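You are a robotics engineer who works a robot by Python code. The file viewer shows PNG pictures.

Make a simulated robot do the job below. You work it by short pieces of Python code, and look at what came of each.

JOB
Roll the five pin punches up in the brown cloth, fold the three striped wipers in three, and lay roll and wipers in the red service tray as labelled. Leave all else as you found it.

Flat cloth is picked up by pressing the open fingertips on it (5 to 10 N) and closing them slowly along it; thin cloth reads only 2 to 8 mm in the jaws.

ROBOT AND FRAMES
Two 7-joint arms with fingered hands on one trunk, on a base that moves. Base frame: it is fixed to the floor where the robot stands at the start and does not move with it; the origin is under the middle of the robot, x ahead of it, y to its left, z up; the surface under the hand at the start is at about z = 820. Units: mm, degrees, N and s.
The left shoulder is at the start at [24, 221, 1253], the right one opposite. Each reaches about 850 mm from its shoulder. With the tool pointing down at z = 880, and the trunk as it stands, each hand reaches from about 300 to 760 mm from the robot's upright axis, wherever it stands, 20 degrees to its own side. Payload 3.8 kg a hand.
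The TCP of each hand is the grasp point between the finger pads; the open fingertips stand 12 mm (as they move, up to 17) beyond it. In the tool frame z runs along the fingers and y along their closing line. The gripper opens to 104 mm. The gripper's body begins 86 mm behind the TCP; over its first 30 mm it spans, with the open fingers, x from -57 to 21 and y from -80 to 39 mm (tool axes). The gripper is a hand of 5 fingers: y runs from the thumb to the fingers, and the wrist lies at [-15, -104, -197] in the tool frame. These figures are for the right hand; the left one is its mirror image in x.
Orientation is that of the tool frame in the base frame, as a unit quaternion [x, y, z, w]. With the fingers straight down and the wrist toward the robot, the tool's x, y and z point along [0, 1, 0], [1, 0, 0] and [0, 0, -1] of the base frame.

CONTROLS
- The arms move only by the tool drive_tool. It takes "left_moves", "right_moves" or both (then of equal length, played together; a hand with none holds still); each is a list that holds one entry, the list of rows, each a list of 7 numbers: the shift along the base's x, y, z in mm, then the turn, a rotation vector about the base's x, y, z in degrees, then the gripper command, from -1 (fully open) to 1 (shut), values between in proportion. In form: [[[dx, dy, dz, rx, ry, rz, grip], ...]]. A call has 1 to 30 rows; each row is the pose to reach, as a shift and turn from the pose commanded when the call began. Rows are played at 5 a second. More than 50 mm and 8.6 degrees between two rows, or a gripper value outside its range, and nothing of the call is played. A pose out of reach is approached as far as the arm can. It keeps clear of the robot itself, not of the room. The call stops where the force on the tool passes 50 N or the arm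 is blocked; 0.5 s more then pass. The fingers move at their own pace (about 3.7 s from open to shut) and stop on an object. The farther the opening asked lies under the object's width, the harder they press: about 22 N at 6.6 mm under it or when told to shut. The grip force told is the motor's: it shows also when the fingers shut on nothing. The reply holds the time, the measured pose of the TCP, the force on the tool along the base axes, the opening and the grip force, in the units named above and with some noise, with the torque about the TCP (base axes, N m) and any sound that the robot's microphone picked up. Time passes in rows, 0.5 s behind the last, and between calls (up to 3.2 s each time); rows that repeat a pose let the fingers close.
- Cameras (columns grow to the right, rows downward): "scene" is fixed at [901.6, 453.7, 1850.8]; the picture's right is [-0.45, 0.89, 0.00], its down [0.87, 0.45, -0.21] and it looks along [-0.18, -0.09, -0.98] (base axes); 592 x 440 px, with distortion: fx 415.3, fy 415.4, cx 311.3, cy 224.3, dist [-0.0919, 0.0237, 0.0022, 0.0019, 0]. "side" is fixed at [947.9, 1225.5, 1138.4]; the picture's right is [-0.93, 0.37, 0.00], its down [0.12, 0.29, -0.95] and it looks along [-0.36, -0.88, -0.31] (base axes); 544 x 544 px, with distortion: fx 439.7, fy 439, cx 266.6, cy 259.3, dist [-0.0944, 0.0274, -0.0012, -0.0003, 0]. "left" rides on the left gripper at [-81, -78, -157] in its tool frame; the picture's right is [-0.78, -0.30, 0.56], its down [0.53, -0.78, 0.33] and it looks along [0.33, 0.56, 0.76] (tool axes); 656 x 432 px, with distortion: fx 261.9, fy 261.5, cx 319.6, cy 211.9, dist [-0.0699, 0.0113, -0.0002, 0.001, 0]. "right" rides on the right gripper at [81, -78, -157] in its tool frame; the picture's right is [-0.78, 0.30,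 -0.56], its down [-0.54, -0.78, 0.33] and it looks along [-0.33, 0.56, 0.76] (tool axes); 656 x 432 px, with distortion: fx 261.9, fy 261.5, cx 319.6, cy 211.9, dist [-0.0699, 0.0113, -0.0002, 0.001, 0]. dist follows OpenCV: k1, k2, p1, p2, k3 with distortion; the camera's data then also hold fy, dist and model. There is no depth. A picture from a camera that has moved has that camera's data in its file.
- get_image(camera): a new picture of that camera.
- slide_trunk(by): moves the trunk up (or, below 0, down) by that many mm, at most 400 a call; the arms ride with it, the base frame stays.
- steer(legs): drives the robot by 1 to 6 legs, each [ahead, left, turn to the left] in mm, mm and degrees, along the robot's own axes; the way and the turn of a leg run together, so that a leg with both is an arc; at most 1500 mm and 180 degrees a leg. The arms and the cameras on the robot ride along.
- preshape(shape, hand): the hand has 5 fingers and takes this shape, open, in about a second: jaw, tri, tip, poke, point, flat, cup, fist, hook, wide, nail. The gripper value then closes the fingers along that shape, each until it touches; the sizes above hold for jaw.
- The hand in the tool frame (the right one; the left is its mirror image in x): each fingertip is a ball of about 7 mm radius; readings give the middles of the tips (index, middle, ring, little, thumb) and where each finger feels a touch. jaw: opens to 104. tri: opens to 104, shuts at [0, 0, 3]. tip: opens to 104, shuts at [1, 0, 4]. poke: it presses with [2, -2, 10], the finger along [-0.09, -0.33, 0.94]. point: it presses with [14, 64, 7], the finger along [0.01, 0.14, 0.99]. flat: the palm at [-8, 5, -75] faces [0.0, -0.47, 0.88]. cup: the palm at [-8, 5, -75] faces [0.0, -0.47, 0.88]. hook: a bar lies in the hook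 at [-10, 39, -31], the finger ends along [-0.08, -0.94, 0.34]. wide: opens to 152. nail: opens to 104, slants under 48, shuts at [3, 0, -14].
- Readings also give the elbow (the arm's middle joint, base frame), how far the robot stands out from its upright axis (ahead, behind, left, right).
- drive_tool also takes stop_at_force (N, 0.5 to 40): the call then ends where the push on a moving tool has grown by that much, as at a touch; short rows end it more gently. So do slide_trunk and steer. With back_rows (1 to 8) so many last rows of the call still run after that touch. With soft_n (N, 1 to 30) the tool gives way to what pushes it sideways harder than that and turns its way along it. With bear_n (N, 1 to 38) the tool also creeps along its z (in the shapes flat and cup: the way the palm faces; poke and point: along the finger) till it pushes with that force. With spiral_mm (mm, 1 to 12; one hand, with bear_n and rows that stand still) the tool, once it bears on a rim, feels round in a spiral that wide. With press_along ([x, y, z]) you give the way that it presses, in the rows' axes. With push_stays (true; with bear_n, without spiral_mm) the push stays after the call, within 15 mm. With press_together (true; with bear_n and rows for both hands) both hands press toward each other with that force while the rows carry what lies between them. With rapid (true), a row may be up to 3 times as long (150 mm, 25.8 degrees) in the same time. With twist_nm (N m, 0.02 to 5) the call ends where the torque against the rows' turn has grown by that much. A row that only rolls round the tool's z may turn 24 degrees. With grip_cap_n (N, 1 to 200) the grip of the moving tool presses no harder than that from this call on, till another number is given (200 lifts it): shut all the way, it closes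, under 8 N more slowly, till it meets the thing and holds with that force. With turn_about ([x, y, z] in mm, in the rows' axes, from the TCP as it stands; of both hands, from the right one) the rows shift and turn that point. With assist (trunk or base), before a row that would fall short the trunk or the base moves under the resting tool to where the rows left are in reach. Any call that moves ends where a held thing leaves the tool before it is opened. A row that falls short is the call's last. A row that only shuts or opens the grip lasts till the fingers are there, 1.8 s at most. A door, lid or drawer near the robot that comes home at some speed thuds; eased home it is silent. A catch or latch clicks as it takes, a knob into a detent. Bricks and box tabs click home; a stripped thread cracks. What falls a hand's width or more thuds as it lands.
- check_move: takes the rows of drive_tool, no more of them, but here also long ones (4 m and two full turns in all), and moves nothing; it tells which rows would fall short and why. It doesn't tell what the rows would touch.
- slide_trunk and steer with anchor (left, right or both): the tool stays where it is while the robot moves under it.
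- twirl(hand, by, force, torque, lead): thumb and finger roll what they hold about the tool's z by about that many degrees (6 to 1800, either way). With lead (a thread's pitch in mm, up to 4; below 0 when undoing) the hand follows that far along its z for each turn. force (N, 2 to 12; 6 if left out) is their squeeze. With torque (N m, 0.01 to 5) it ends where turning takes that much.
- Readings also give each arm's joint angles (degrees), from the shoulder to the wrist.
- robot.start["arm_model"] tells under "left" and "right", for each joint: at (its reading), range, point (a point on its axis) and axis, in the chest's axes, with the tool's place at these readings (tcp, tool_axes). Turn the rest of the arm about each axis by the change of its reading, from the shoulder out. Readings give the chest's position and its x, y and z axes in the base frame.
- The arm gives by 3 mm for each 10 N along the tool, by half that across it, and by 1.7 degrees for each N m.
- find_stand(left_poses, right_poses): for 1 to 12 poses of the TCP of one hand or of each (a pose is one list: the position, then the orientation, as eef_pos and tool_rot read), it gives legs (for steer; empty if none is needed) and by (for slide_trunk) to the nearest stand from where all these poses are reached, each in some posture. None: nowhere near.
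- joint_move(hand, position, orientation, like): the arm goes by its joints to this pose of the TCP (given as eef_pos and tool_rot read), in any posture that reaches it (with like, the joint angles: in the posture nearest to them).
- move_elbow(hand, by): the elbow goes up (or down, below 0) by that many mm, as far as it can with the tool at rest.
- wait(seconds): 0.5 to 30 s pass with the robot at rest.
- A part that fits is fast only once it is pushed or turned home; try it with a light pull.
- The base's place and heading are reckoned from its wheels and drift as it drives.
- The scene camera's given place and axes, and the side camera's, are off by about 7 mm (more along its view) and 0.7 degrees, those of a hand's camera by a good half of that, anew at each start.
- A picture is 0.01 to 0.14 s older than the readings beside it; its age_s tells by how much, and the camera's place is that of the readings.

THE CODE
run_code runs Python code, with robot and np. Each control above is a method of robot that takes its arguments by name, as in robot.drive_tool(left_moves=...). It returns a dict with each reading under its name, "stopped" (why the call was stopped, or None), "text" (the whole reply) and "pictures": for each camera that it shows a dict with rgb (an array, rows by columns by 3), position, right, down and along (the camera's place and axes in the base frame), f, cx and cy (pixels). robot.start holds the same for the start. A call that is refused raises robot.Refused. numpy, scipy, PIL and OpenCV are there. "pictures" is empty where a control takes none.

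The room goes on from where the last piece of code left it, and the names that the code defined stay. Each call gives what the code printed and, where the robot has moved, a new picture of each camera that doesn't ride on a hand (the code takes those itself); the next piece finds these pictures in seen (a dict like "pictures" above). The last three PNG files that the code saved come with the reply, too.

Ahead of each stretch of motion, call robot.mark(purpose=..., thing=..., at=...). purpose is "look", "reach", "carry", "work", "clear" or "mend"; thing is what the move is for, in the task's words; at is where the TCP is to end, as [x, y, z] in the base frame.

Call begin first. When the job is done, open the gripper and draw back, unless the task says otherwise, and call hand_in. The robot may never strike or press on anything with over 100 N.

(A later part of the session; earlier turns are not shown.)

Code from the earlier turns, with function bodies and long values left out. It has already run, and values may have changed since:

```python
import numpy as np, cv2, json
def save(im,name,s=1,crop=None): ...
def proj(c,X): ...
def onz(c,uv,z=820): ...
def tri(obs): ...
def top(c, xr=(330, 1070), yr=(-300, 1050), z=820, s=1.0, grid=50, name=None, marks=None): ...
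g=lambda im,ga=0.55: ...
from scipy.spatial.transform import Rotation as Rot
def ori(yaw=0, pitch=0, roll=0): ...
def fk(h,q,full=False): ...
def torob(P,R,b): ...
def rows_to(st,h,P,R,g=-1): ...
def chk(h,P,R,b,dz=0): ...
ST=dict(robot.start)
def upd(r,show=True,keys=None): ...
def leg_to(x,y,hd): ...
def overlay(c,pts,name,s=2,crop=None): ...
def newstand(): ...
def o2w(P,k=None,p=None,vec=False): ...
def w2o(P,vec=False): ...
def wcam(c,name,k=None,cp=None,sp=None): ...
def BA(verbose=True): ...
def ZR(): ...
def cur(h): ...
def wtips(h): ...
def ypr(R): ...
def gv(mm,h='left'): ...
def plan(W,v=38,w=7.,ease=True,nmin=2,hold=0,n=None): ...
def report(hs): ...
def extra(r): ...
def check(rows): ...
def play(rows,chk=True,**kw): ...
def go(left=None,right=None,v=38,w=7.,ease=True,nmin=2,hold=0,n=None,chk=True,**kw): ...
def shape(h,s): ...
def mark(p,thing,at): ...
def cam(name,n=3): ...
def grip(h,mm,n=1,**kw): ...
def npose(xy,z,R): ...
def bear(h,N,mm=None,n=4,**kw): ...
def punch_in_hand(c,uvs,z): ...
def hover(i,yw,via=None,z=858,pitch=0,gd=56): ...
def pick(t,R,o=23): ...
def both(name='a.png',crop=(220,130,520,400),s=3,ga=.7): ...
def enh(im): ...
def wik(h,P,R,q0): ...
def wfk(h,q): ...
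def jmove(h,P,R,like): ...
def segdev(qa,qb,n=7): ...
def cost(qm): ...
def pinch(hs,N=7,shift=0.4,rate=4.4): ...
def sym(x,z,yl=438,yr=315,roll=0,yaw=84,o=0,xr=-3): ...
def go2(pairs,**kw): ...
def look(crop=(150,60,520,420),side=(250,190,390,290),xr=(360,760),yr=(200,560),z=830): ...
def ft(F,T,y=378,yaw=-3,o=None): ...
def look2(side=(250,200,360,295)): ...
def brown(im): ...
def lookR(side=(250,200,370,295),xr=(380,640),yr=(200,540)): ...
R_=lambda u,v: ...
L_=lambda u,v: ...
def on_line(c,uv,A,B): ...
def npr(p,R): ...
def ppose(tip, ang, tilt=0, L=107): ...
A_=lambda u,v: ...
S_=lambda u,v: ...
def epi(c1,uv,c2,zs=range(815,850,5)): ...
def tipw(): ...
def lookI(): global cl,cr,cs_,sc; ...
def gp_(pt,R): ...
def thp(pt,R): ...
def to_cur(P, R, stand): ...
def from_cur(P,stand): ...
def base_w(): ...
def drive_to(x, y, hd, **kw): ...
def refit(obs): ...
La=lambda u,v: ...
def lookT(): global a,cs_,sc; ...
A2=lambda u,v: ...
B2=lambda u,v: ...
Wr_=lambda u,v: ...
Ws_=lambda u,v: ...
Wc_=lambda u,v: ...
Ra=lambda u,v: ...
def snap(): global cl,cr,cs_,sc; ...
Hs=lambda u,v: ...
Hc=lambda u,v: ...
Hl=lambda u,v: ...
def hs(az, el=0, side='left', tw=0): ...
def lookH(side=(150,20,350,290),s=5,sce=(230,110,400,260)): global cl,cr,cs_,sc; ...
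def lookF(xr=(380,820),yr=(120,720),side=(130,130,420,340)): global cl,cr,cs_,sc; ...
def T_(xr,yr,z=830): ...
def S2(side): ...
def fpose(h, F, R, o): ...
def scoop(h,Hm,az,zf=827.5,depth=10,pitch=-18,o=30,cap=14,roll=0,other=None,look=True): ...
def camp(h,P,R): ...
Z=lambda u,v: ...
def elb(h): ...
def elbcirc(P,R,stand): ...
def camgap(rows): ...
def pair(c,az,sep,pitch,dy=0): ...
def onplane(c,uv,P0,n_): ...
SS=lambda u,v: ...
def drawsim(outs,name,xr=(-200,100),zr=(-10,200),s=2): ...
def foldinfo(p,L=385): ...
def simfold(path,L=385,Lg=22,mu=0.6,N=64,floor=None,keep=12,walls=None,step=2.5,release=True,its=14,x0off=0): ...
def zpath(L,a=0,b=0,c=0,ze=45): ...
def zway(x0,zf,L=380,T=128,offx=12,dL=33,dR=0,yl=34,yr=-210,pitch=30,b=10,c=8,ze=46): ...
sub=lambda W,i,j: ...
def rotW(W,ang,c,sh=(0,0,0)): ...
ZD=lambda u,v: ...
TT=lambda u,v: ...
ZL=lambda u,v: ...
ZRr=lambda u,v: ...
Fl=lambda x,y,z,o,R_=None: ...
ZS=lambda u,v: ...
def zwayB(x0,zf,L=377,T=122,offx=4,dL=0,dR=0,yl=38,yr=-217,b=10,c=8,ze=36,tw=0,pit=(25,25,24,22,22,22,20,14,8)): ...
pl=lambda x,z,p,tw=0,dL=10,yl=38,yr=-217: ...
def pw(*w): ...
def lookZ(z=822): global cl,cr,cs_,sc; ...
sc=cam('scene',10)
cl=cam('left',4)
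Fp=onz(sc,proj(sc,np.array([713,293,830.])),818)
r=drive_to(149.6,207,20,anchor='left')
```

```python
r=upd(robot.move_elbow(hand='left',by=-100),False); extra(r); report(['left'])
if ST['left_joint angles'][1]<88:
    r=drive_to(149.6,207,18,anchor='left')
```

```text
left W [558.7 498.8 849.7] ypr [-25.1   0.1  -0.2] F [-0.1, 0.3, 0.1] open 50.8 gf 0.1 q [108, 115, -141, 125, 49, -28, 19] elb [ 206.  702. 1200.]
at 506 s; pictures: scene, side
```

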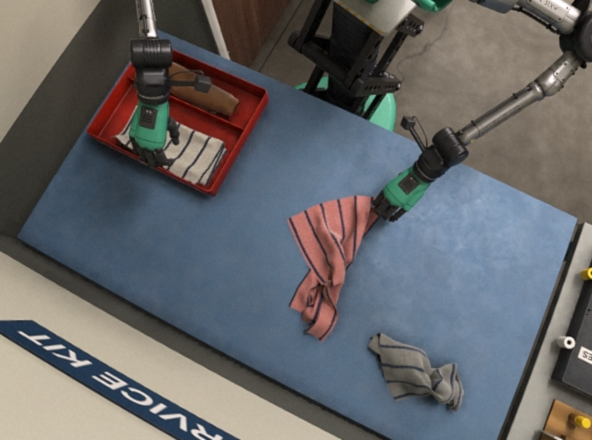

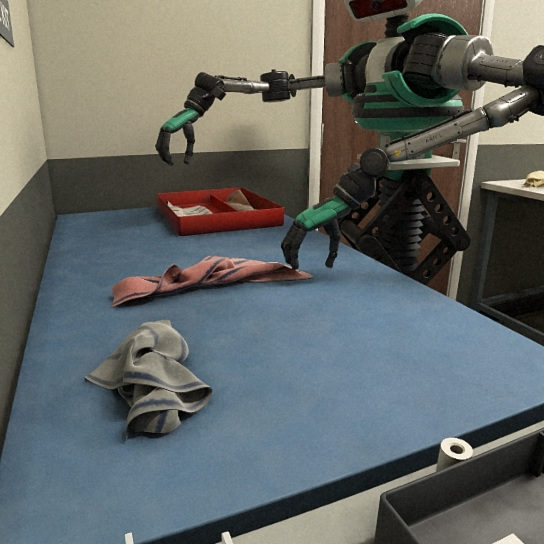

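```python
r=drive_to(149.6,207,18,anchor='left')
```

```text
[150.6, 203.0, 18.8] [151.9 204.9  17.7]
left W [559.2 498.7 850.2] ypr [-25.2   0.1  -0.5] F [-0.2, 0.2, 0.0] open 50.8 gf 0.0 q [106, 43, -143, 102, 57, -11, 43] elb [ 254.  672. 1276.]
right W [ 723.7  371.2 1010.3] ypr [42.4 -0.   0.1] F [1.0, 0.0, 0.4] open 29.2 gf 0.1 q [86, 27, -87, 82, 63, -58, 36] elb [ 533.   -9. 1215.]
at 512 s; pictures: scene, side
```

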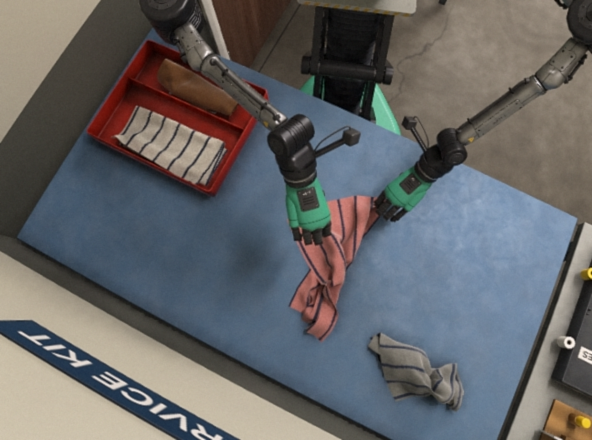

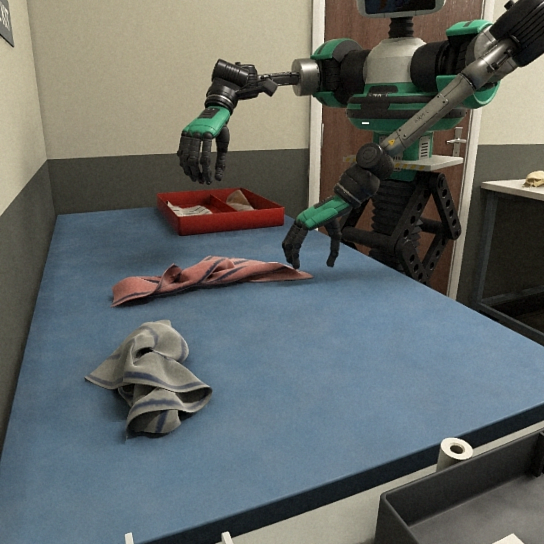

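```python
mark('reach','pink wiper',[709,299,852])
go(right=[([709,299,852],ori(85,0),52)],v=30,w=6)
cl=cam('left',2); cr=cam('right',2)
save(np.hstack([g(cl['rgb'],.8),g(cr['rgb'],.8)]),'a.png',1.45)
top(dict(cl,rgb=g(cl['rgb'],.7)),xr=(500,640),yr=(420,560),z=818,s=6,grid=10,name='b.png',marks=wtips('left'))
top(dict(cr,rgb=g(cr['rgb'],.7)),xr=(640,780),yr=(240,380),z=818,s=6,grid=10,name='c.png',marks=wtips('right'))
```

```text
> right joints allow a turn about the tool's z of: [160.0, -40.0]
right W [709.6 297.3 851.4] ypr [84.8 -0.   0.2] F [0.8, 0.1, 0.3] open 50.8 gf 0.1 q [67, 32, -82, 68, 97, -47, -44] elb [ 509.  -42. 1135.]
at 514 s; pictures: scene, side, a.png, b.png, c.png
```

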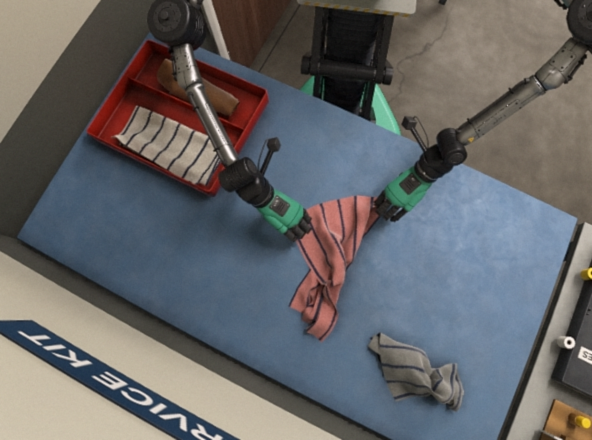

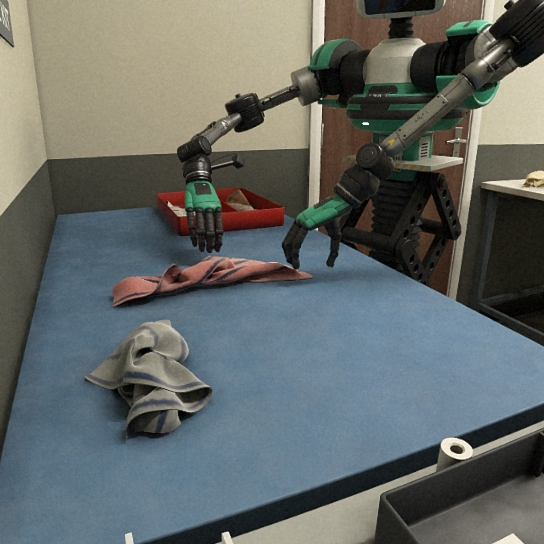

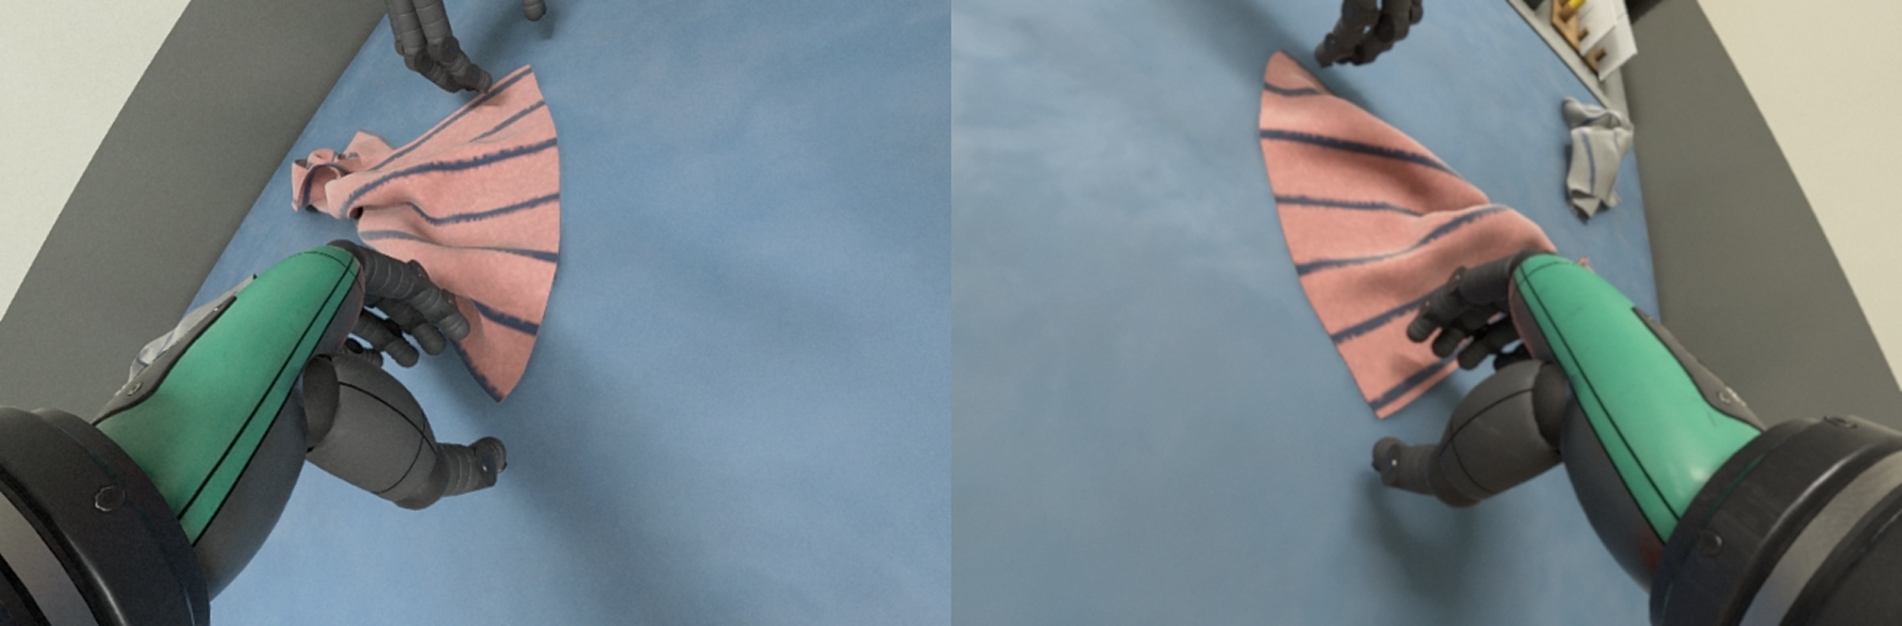

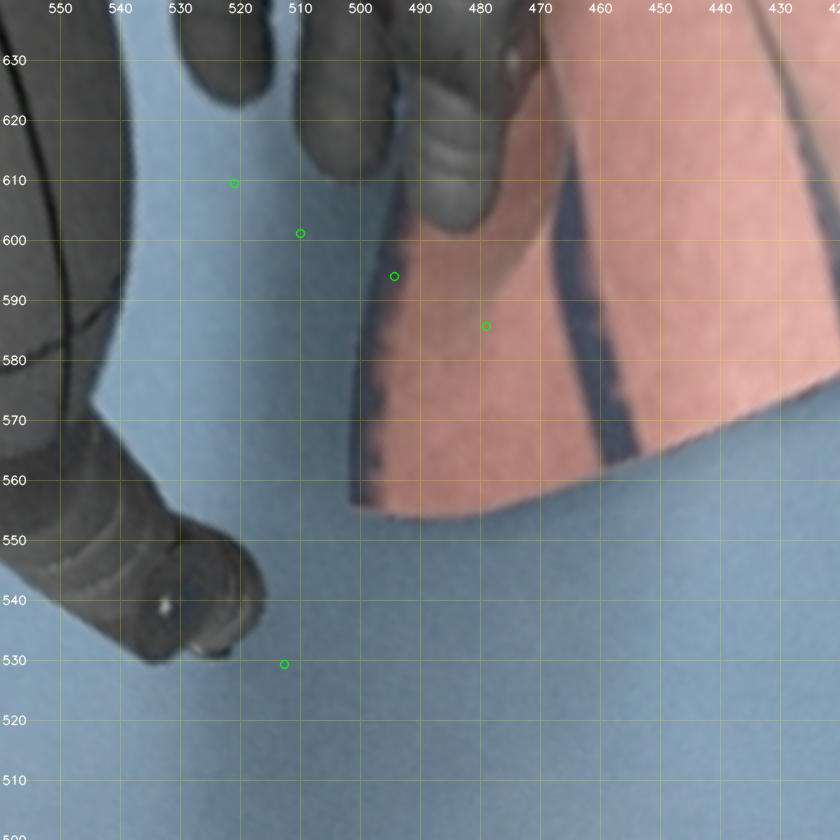

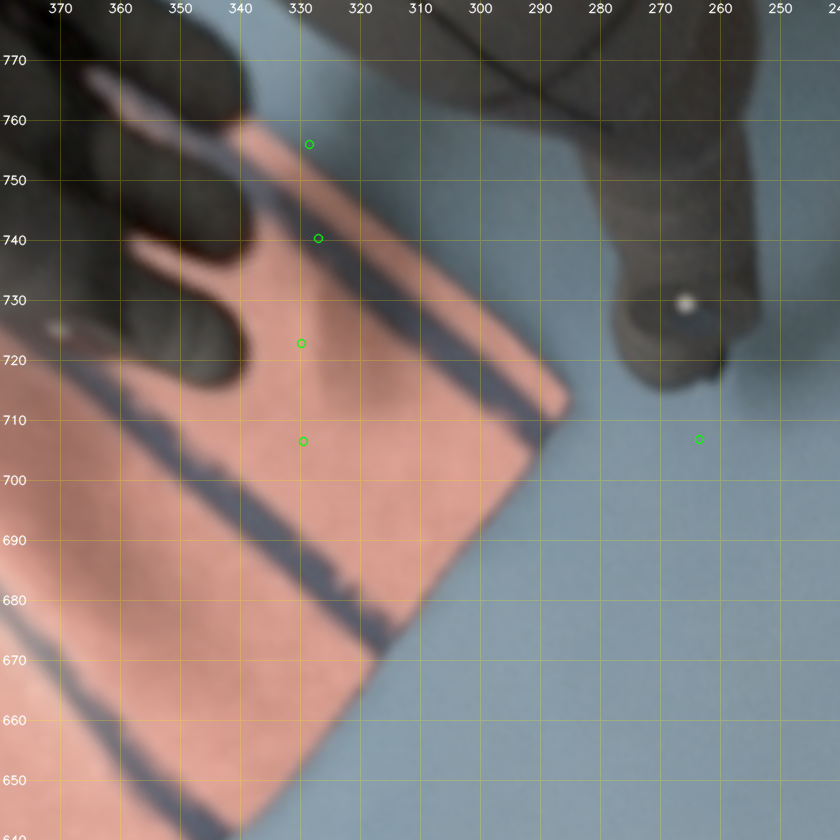

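```python
uN=proj(cl,np.array([556,502,818.])); uF=proj(cr,np.array([713.5,285,818.]))
print('triF',tri([(cl,(365.3,44.5)),(cr,uF)]))
refit([(cl,uN,(552.7,508.6,818)),(cr,uF,(710.8,291.1,818))])
cl=cam('left',1); cr=cam('right',1)
N_=onz(cl,uN,818); F_=onz(cr,uF,818); print(N_,F_,base_w())
def dr(a): return np.array([np.cos(np.radians(a)),np.sin(np.radians(a)),0])
RL=ori(-38,0); RR=ori(92,0)
PL=N_+9*dr(-38); PR=F_+9*dr(92)
go(left=[([*PL[:2],833],RL,52)],right=[([*PR[:2],834],RR,52)],v=8,w=5)
cl=cam('left',1); cr=cam('right',1)
save(np.hstack([g(cl['rgb'],.8)[150:380,230:450],g(cr['rgb'],.8)[150:380,190:410]]),'a.png',4)
```

```text
triF (array([712.8, 284.5, 816.8]), [array([-1.1, -0. ]), array([-1.6,  0.5])])
corr [-2.9  6.2  0. ] res [ 0.3 -0.3 -0.3  0.3  0.1]
[553.  508.3 818. ] [710.5 291.4 818. ] [149.  211.1  17.6]
  > left joints allow a turn about the tool's z of: [0.0, 0.0]
  > right joints allow a turn about the tool's z of: [170.0, -30.0]
left W [560.5 502.4 833.2] ypr [-37.8  -0.1  -0.1] F [-0.1, -0.2, 0.2] open 50.8 gf 0.1 q [95, 46, -131, 94, 106, -15, -22] elb [ 247.  678. 1238.]
right W [709.4 300.6 833.7] ypr [92.3 -0.2 -0.3] F [1.0, 0.0, 0.6] open 50.8 gf 0.0 q [66, 28, -81, 59, 103, -50, -58] elb [ 507.  -24. 1128.]
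at 516 s; pictures: scene, side, a.png
```

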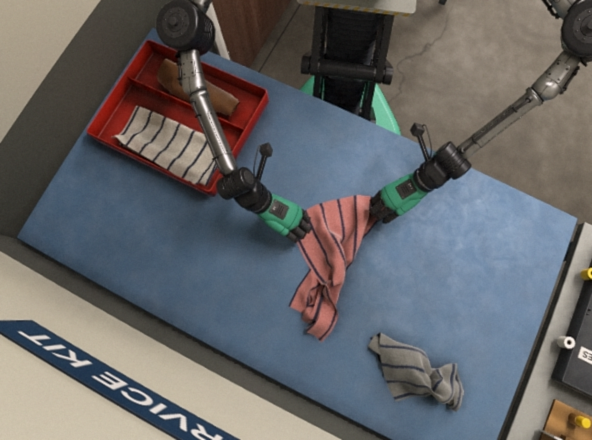

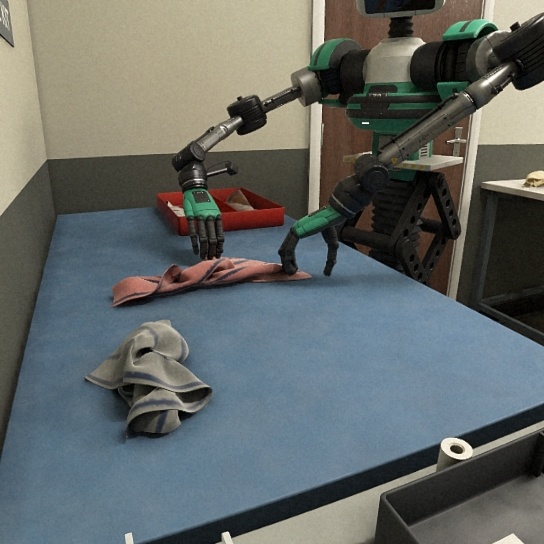

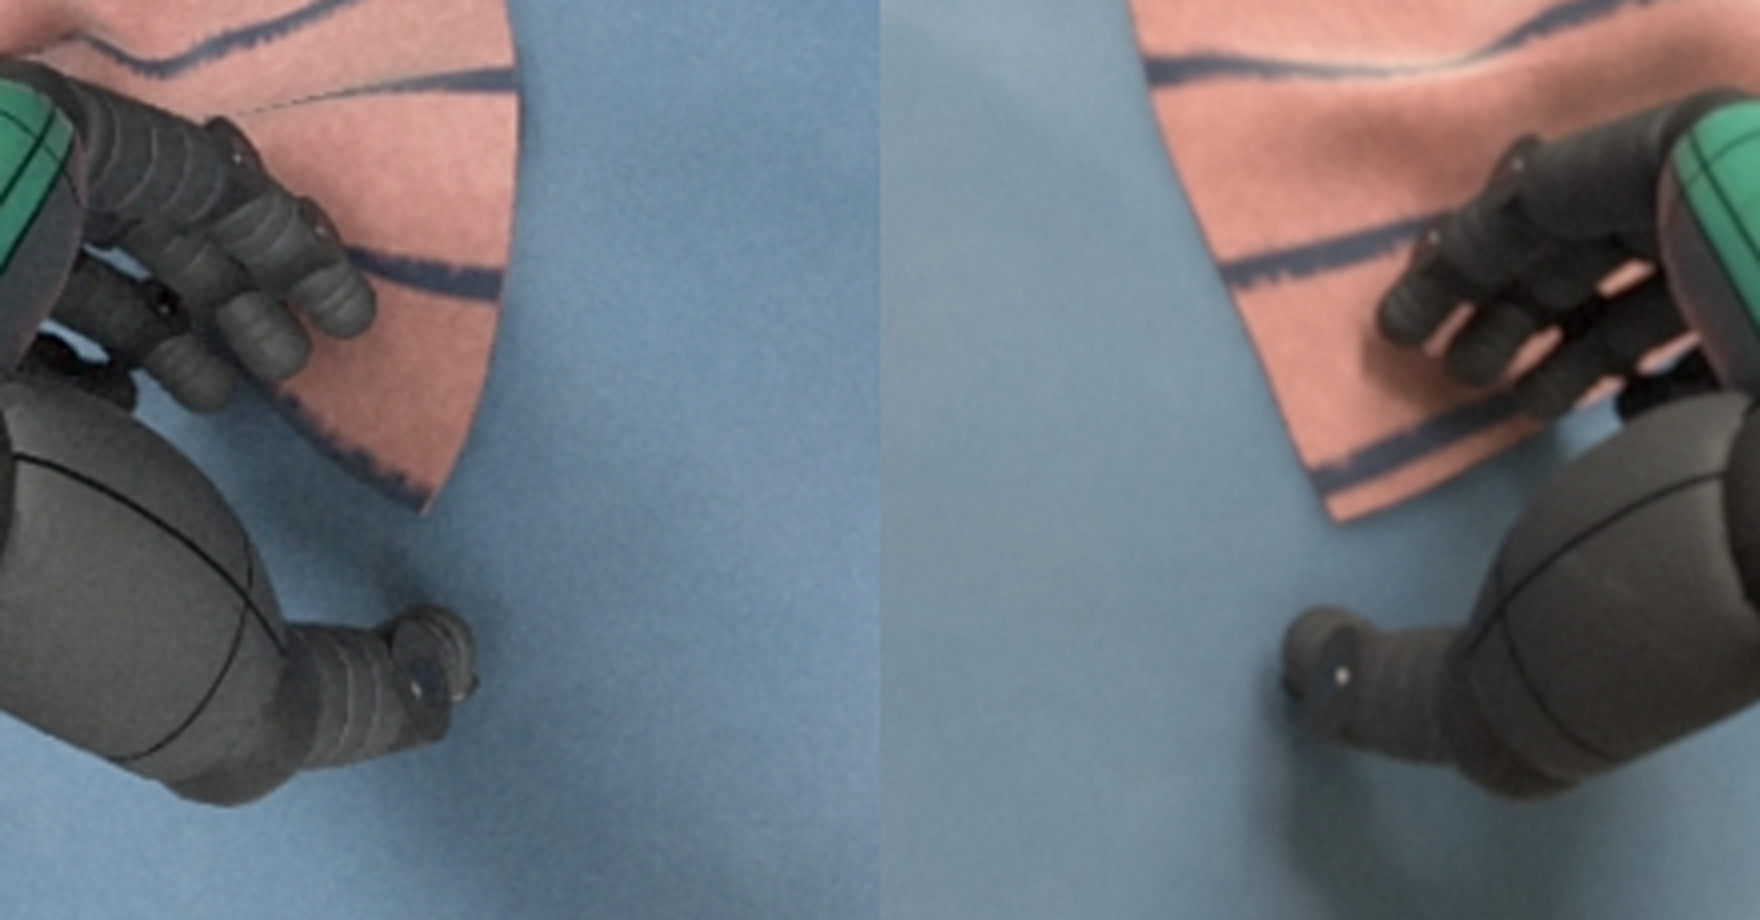

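```python
mark('work','pink wiper',[*(PL[:2]+18*dr(-38)[:2]),827])
RL=ori(-38,2); RR=ori(92,2)
pinch({'left':(PL[:2],RL,52,827.5),'right':(PR[:2],RR,52,829.5)},N=7,shift=0.33)
cl=cam('left',2); cr=cam('right',2)
save(np.hstack([g(cl['rgb'],.7)[150:380,230:450],g(cr['rgb'],.7)[150:380,190:410]]),'a.png',4)
cs_=cam('side',3); save(g(cs_['rgb'],.7),'c.png',8,crop=(170,210,350,310))
```

```text
> left_mean force: [-0.43, 0.04, 7.57]
  > left_touch: [-, -, -, -, [-4.2, -38.0, 10.8]]
  > right_mean force: [0.69, -0.24, 7.85]
  > right_touch: [-, -, -, -, [4.0, -38.3, 12.1]]
  > left joints allow a turn about the tool's z of: [150.0, 0.0]
  > right joints allow a turn about the tool's z of: [20.0, -30.0]
left W [559.8 502.6 827.1] ypr [-38.2   2.2   0.2] F [-0.6, 0.3, 6.4] open 52.2 gf 0.1 q [92, 47, -128, 94, 107, -14, -26] elb [ 239.  681. 1226.]
right W [710.6 301.2 829.4] ypr [91.9  2.2 -0.1] F [0.5, -0.4, 8.2] open 51.5 gf 0.1 q [64, 28, -79, 58, 105, -50, -62] elb [ 504.  -23. 1122.]
[581.2 477.7 824.7 592.7 490.7 824.5 533.9 523.2 822.8]
[703.5 332.8 826.8 719.6 335.3 826.5 712.1 267.5 824.9]
  > left_mean force: [-0.51, 0.34, 4.77]
  > right_mean force: [0.33, -1.6, 8.78]
  > left joints allow a turn about the tool's z of: [140.0, 0.0]
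  > right joints allow a turn about the tool's z of: [20.0, -20.0]
  > stopped in row 14 (left hand): the held thing left the tool; the commanded pose is now the measured one
STOPPED stopped in row 14 (left hand): the held thing left the tool; the commanded pose is now the measured one
left W [573.  491.4 827. ] ypr [-38.2   2.2   0.2] F [0.0, -0.1, 5.4] open 0.0 gf 0.0 q [91, 44, -127, 92, 106, -14, -24] elb [ 252.  673. 1224.]
right W [711.7 317.6 827.8] ypr [91.8  2.9 -0.1] F [1.0, -0.6, 3.6] open 5.8 gf 21.4 q [64, 25, -78, 55, 105, -49, -62] elb [ 504.   -9. 1119.]
left [[-6.4, 6.2, 4.8], [10.5, 5.3, 4.0], [27.7, -0.1, 1.5], [42.5, 2.5, -11.5], [1.1, -3.8, 3.2]]
right [[7.3, 9.6, 2.8], [-9.5, 8.8, 2.0], [-27.8, 5.2, 1.4], [-42.6, 8.0, -12.7], [0.0, 4.9, -3.2]]
at 521 s; pictures: scene, side, a.png, c.png
```

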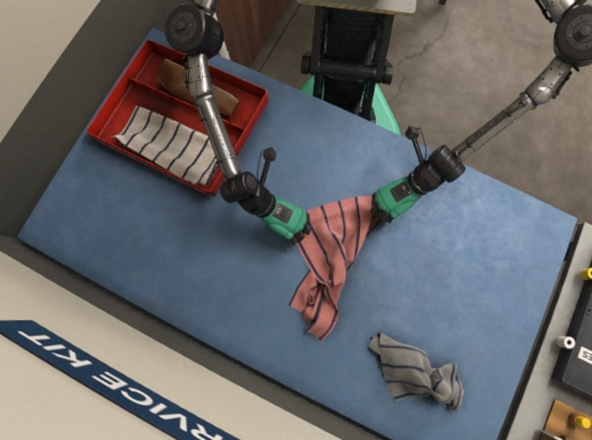

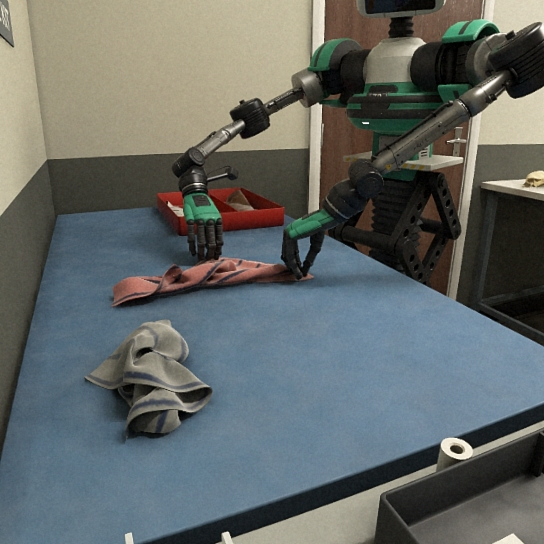

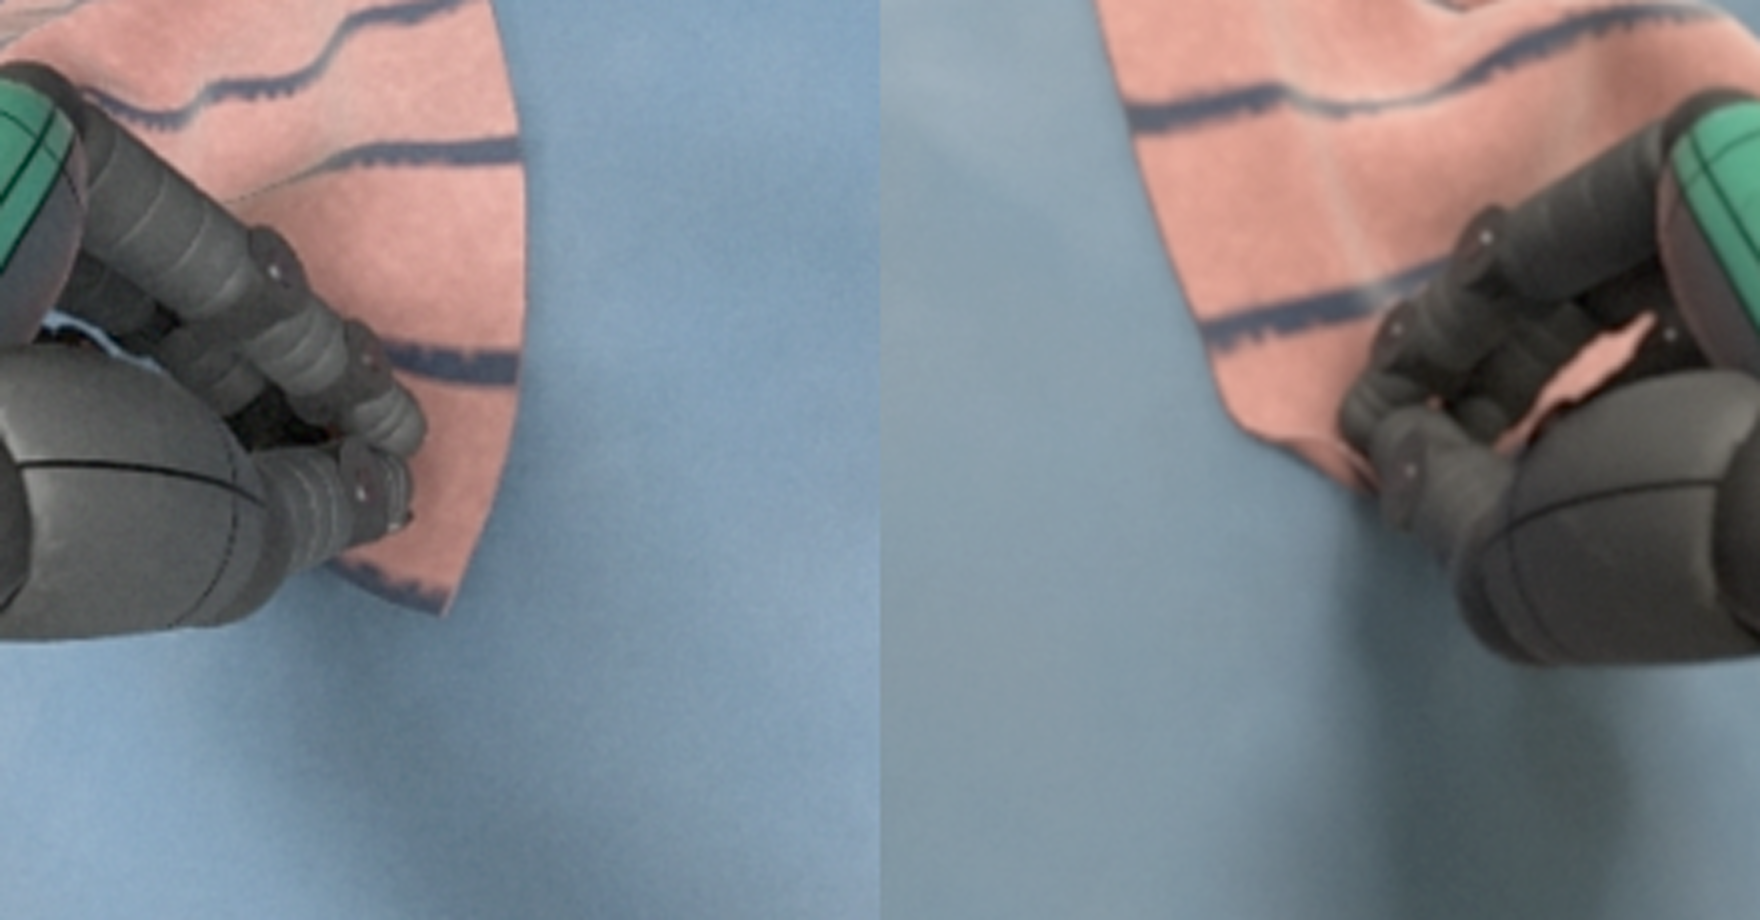

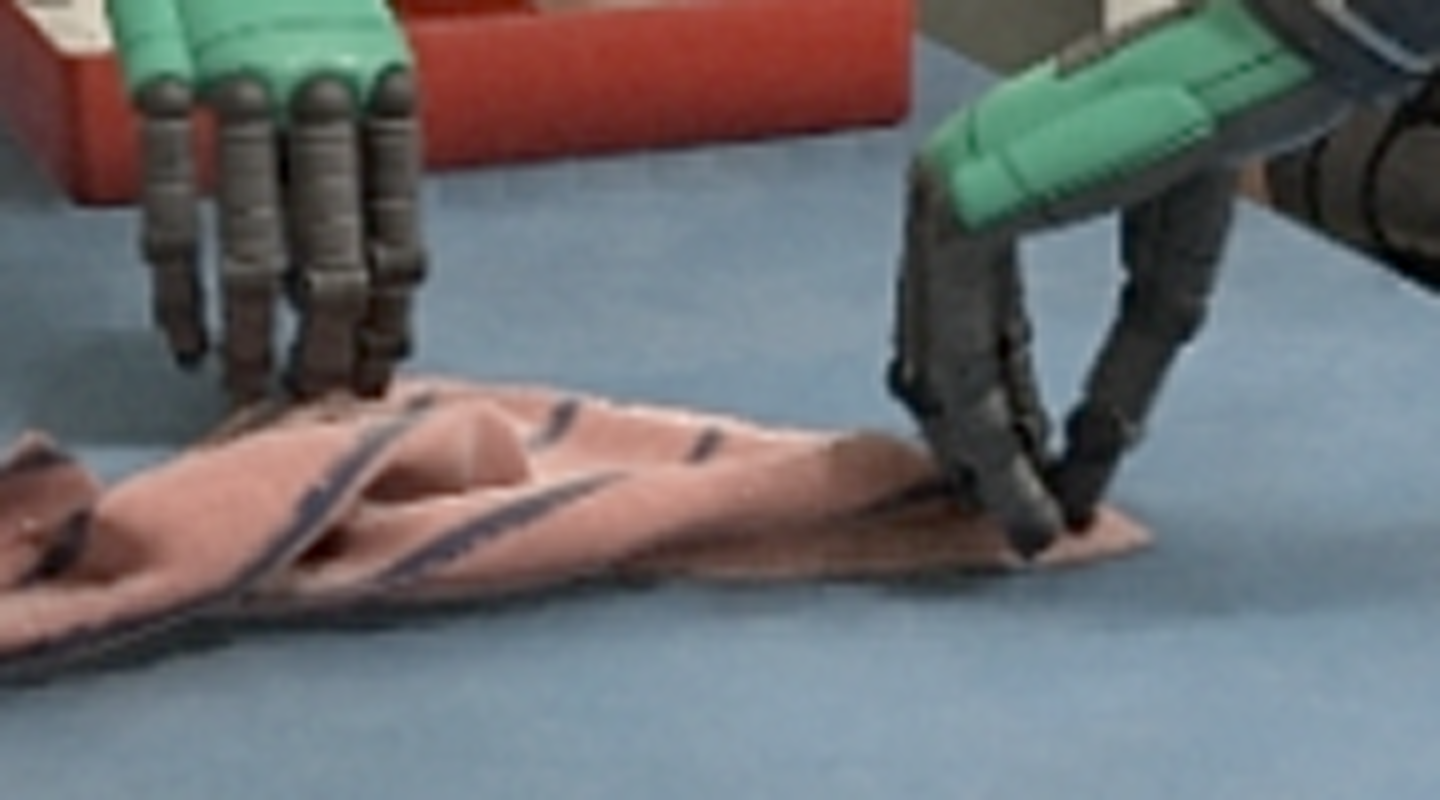

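```python
cl=cam('left',4); cr=cam('right',4)
save(g(cr['rgb'],.6),'a.png',10,crop=(260,215,390,310))
u=proj(cl,cur('right')[0]); print(u)
save(g(cl['rgb'],.6),'b.png',10,crop=(int(u[0])-60,max(0,int(u[1])-50),int(u[0])+60,int(u[1])+45))
print(wtips('right'),wtips('left'),ST['right_touch'],ST['left_touch'],ST['left_grasp_force'])
```

```text
[303.7  78.2]
[[704.1 327.1 825.5]
 [720.9 326.8 826.3]
 [739.3 323.8 826.7]
 [754.  326.3 840.9]
 [711.5 322.4 831.2]] [[574.1 482.5 822.4]
 [583.8 496.3 823.2]
 [590.1 513.2 825.6]
 [600.9 523.5 838.7]
 [570.8 494.6 823.7]] [None, None, None, None, [4.0, -38.3, 12.1]] [None, None, None, None, [-4.2, -38.0, 10.8]] 0.0
at 521 s; pictures: a.png, b.png
```

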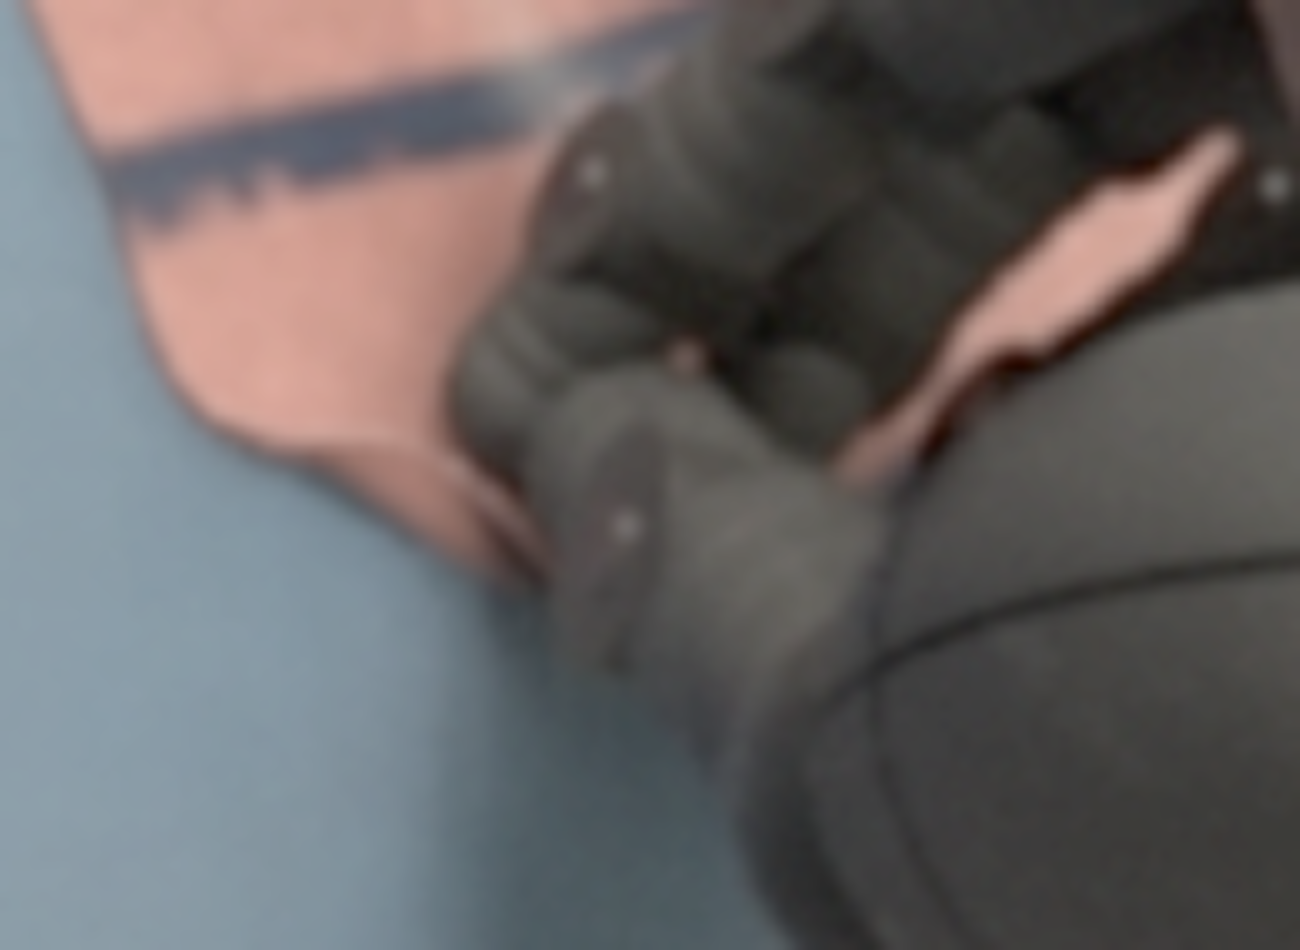

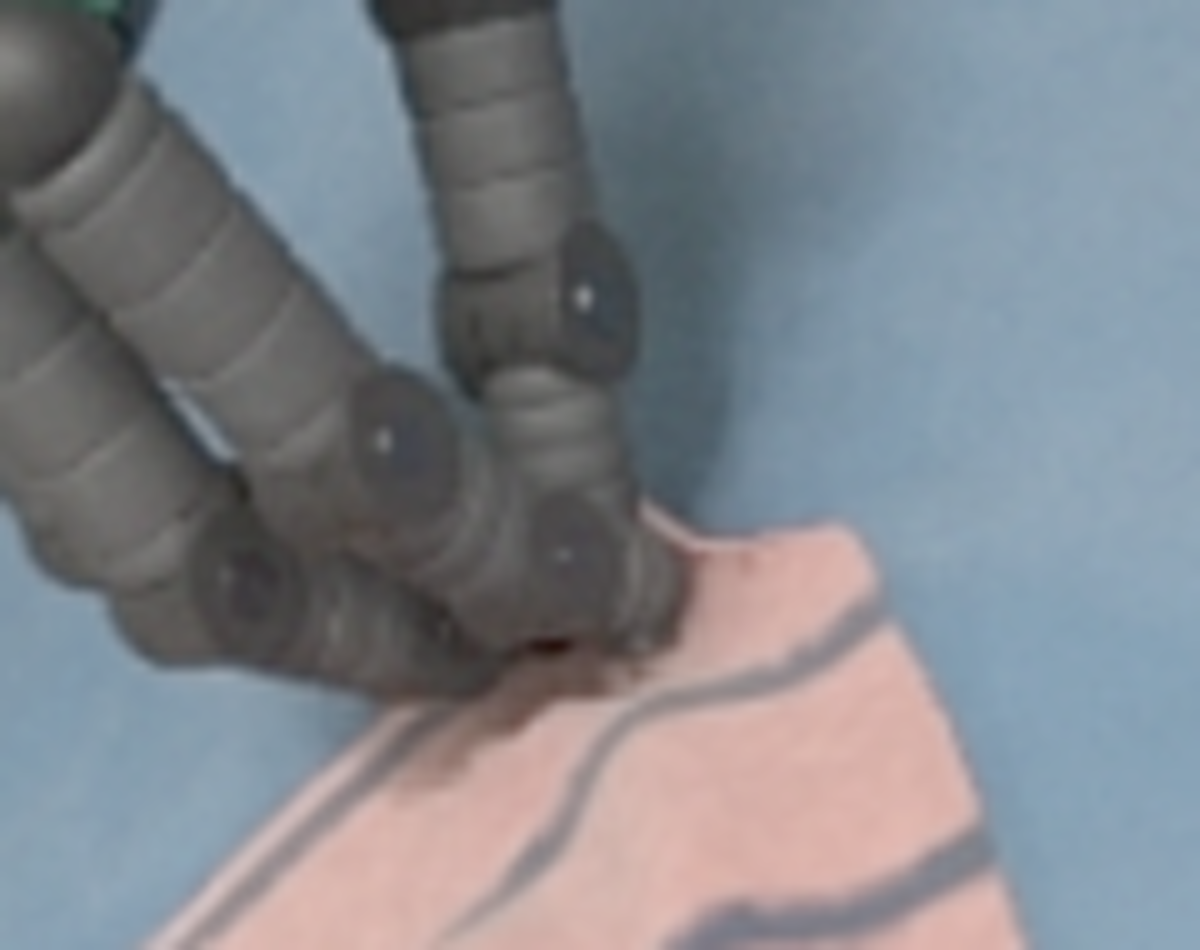

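```python
mark('mend','pink wiper',[708,322,875])
go(right=[([711,318,845],None,None),([706,324,875],ori(88,0),None)],left=[([573,491,838],None,0),([560,500,852],ori(-30,0),45)],v=8,w=5)
lookF(xr=(480,860),yr=(220,600),side=(170,180,350,310))
print(ST['right_fingertips'])
```

```text
> left joints allow a turn about the tool's z of: [0.0, 0.0]
  > right joints allow a turn about the tool's z of: [20.0, -30.0]
  > stopped in row 4 (right hand): the held thing left the tool; the commanded pose is now the measured one
STOPPED stopped in row 4 (right hand): the held thing left the tool; the commanded pose is now the measured one
left W [572.6 492.  836.4] ypr [-37.7   2.    0.2] F [0.1, -0.2, 0.2] open 0.0 gf 0.2 q [92, 46, -126, 93, 102, -15, -19] elb [ 247.  677. 1227.]
right W [710.5 318.4 845.5] ypr [91.8  2.8 -0.1] F [1.0, 0.0, 0.3] open 0.0 gf 5.5 q [65, 27, -78, 59, 104, -50, -59] elb [ 507.  -18. 1126.]
[[6.5, 9.0, 5.5], [-11.7, 6.8, 4.1], [-27.4, 2.3, 1.0], [-42.7, 5.1, -12.7], [-0.4, -0.6, 1.6]]
at 522 s; pictures: scene, side, a.png, b.png, c.png
```

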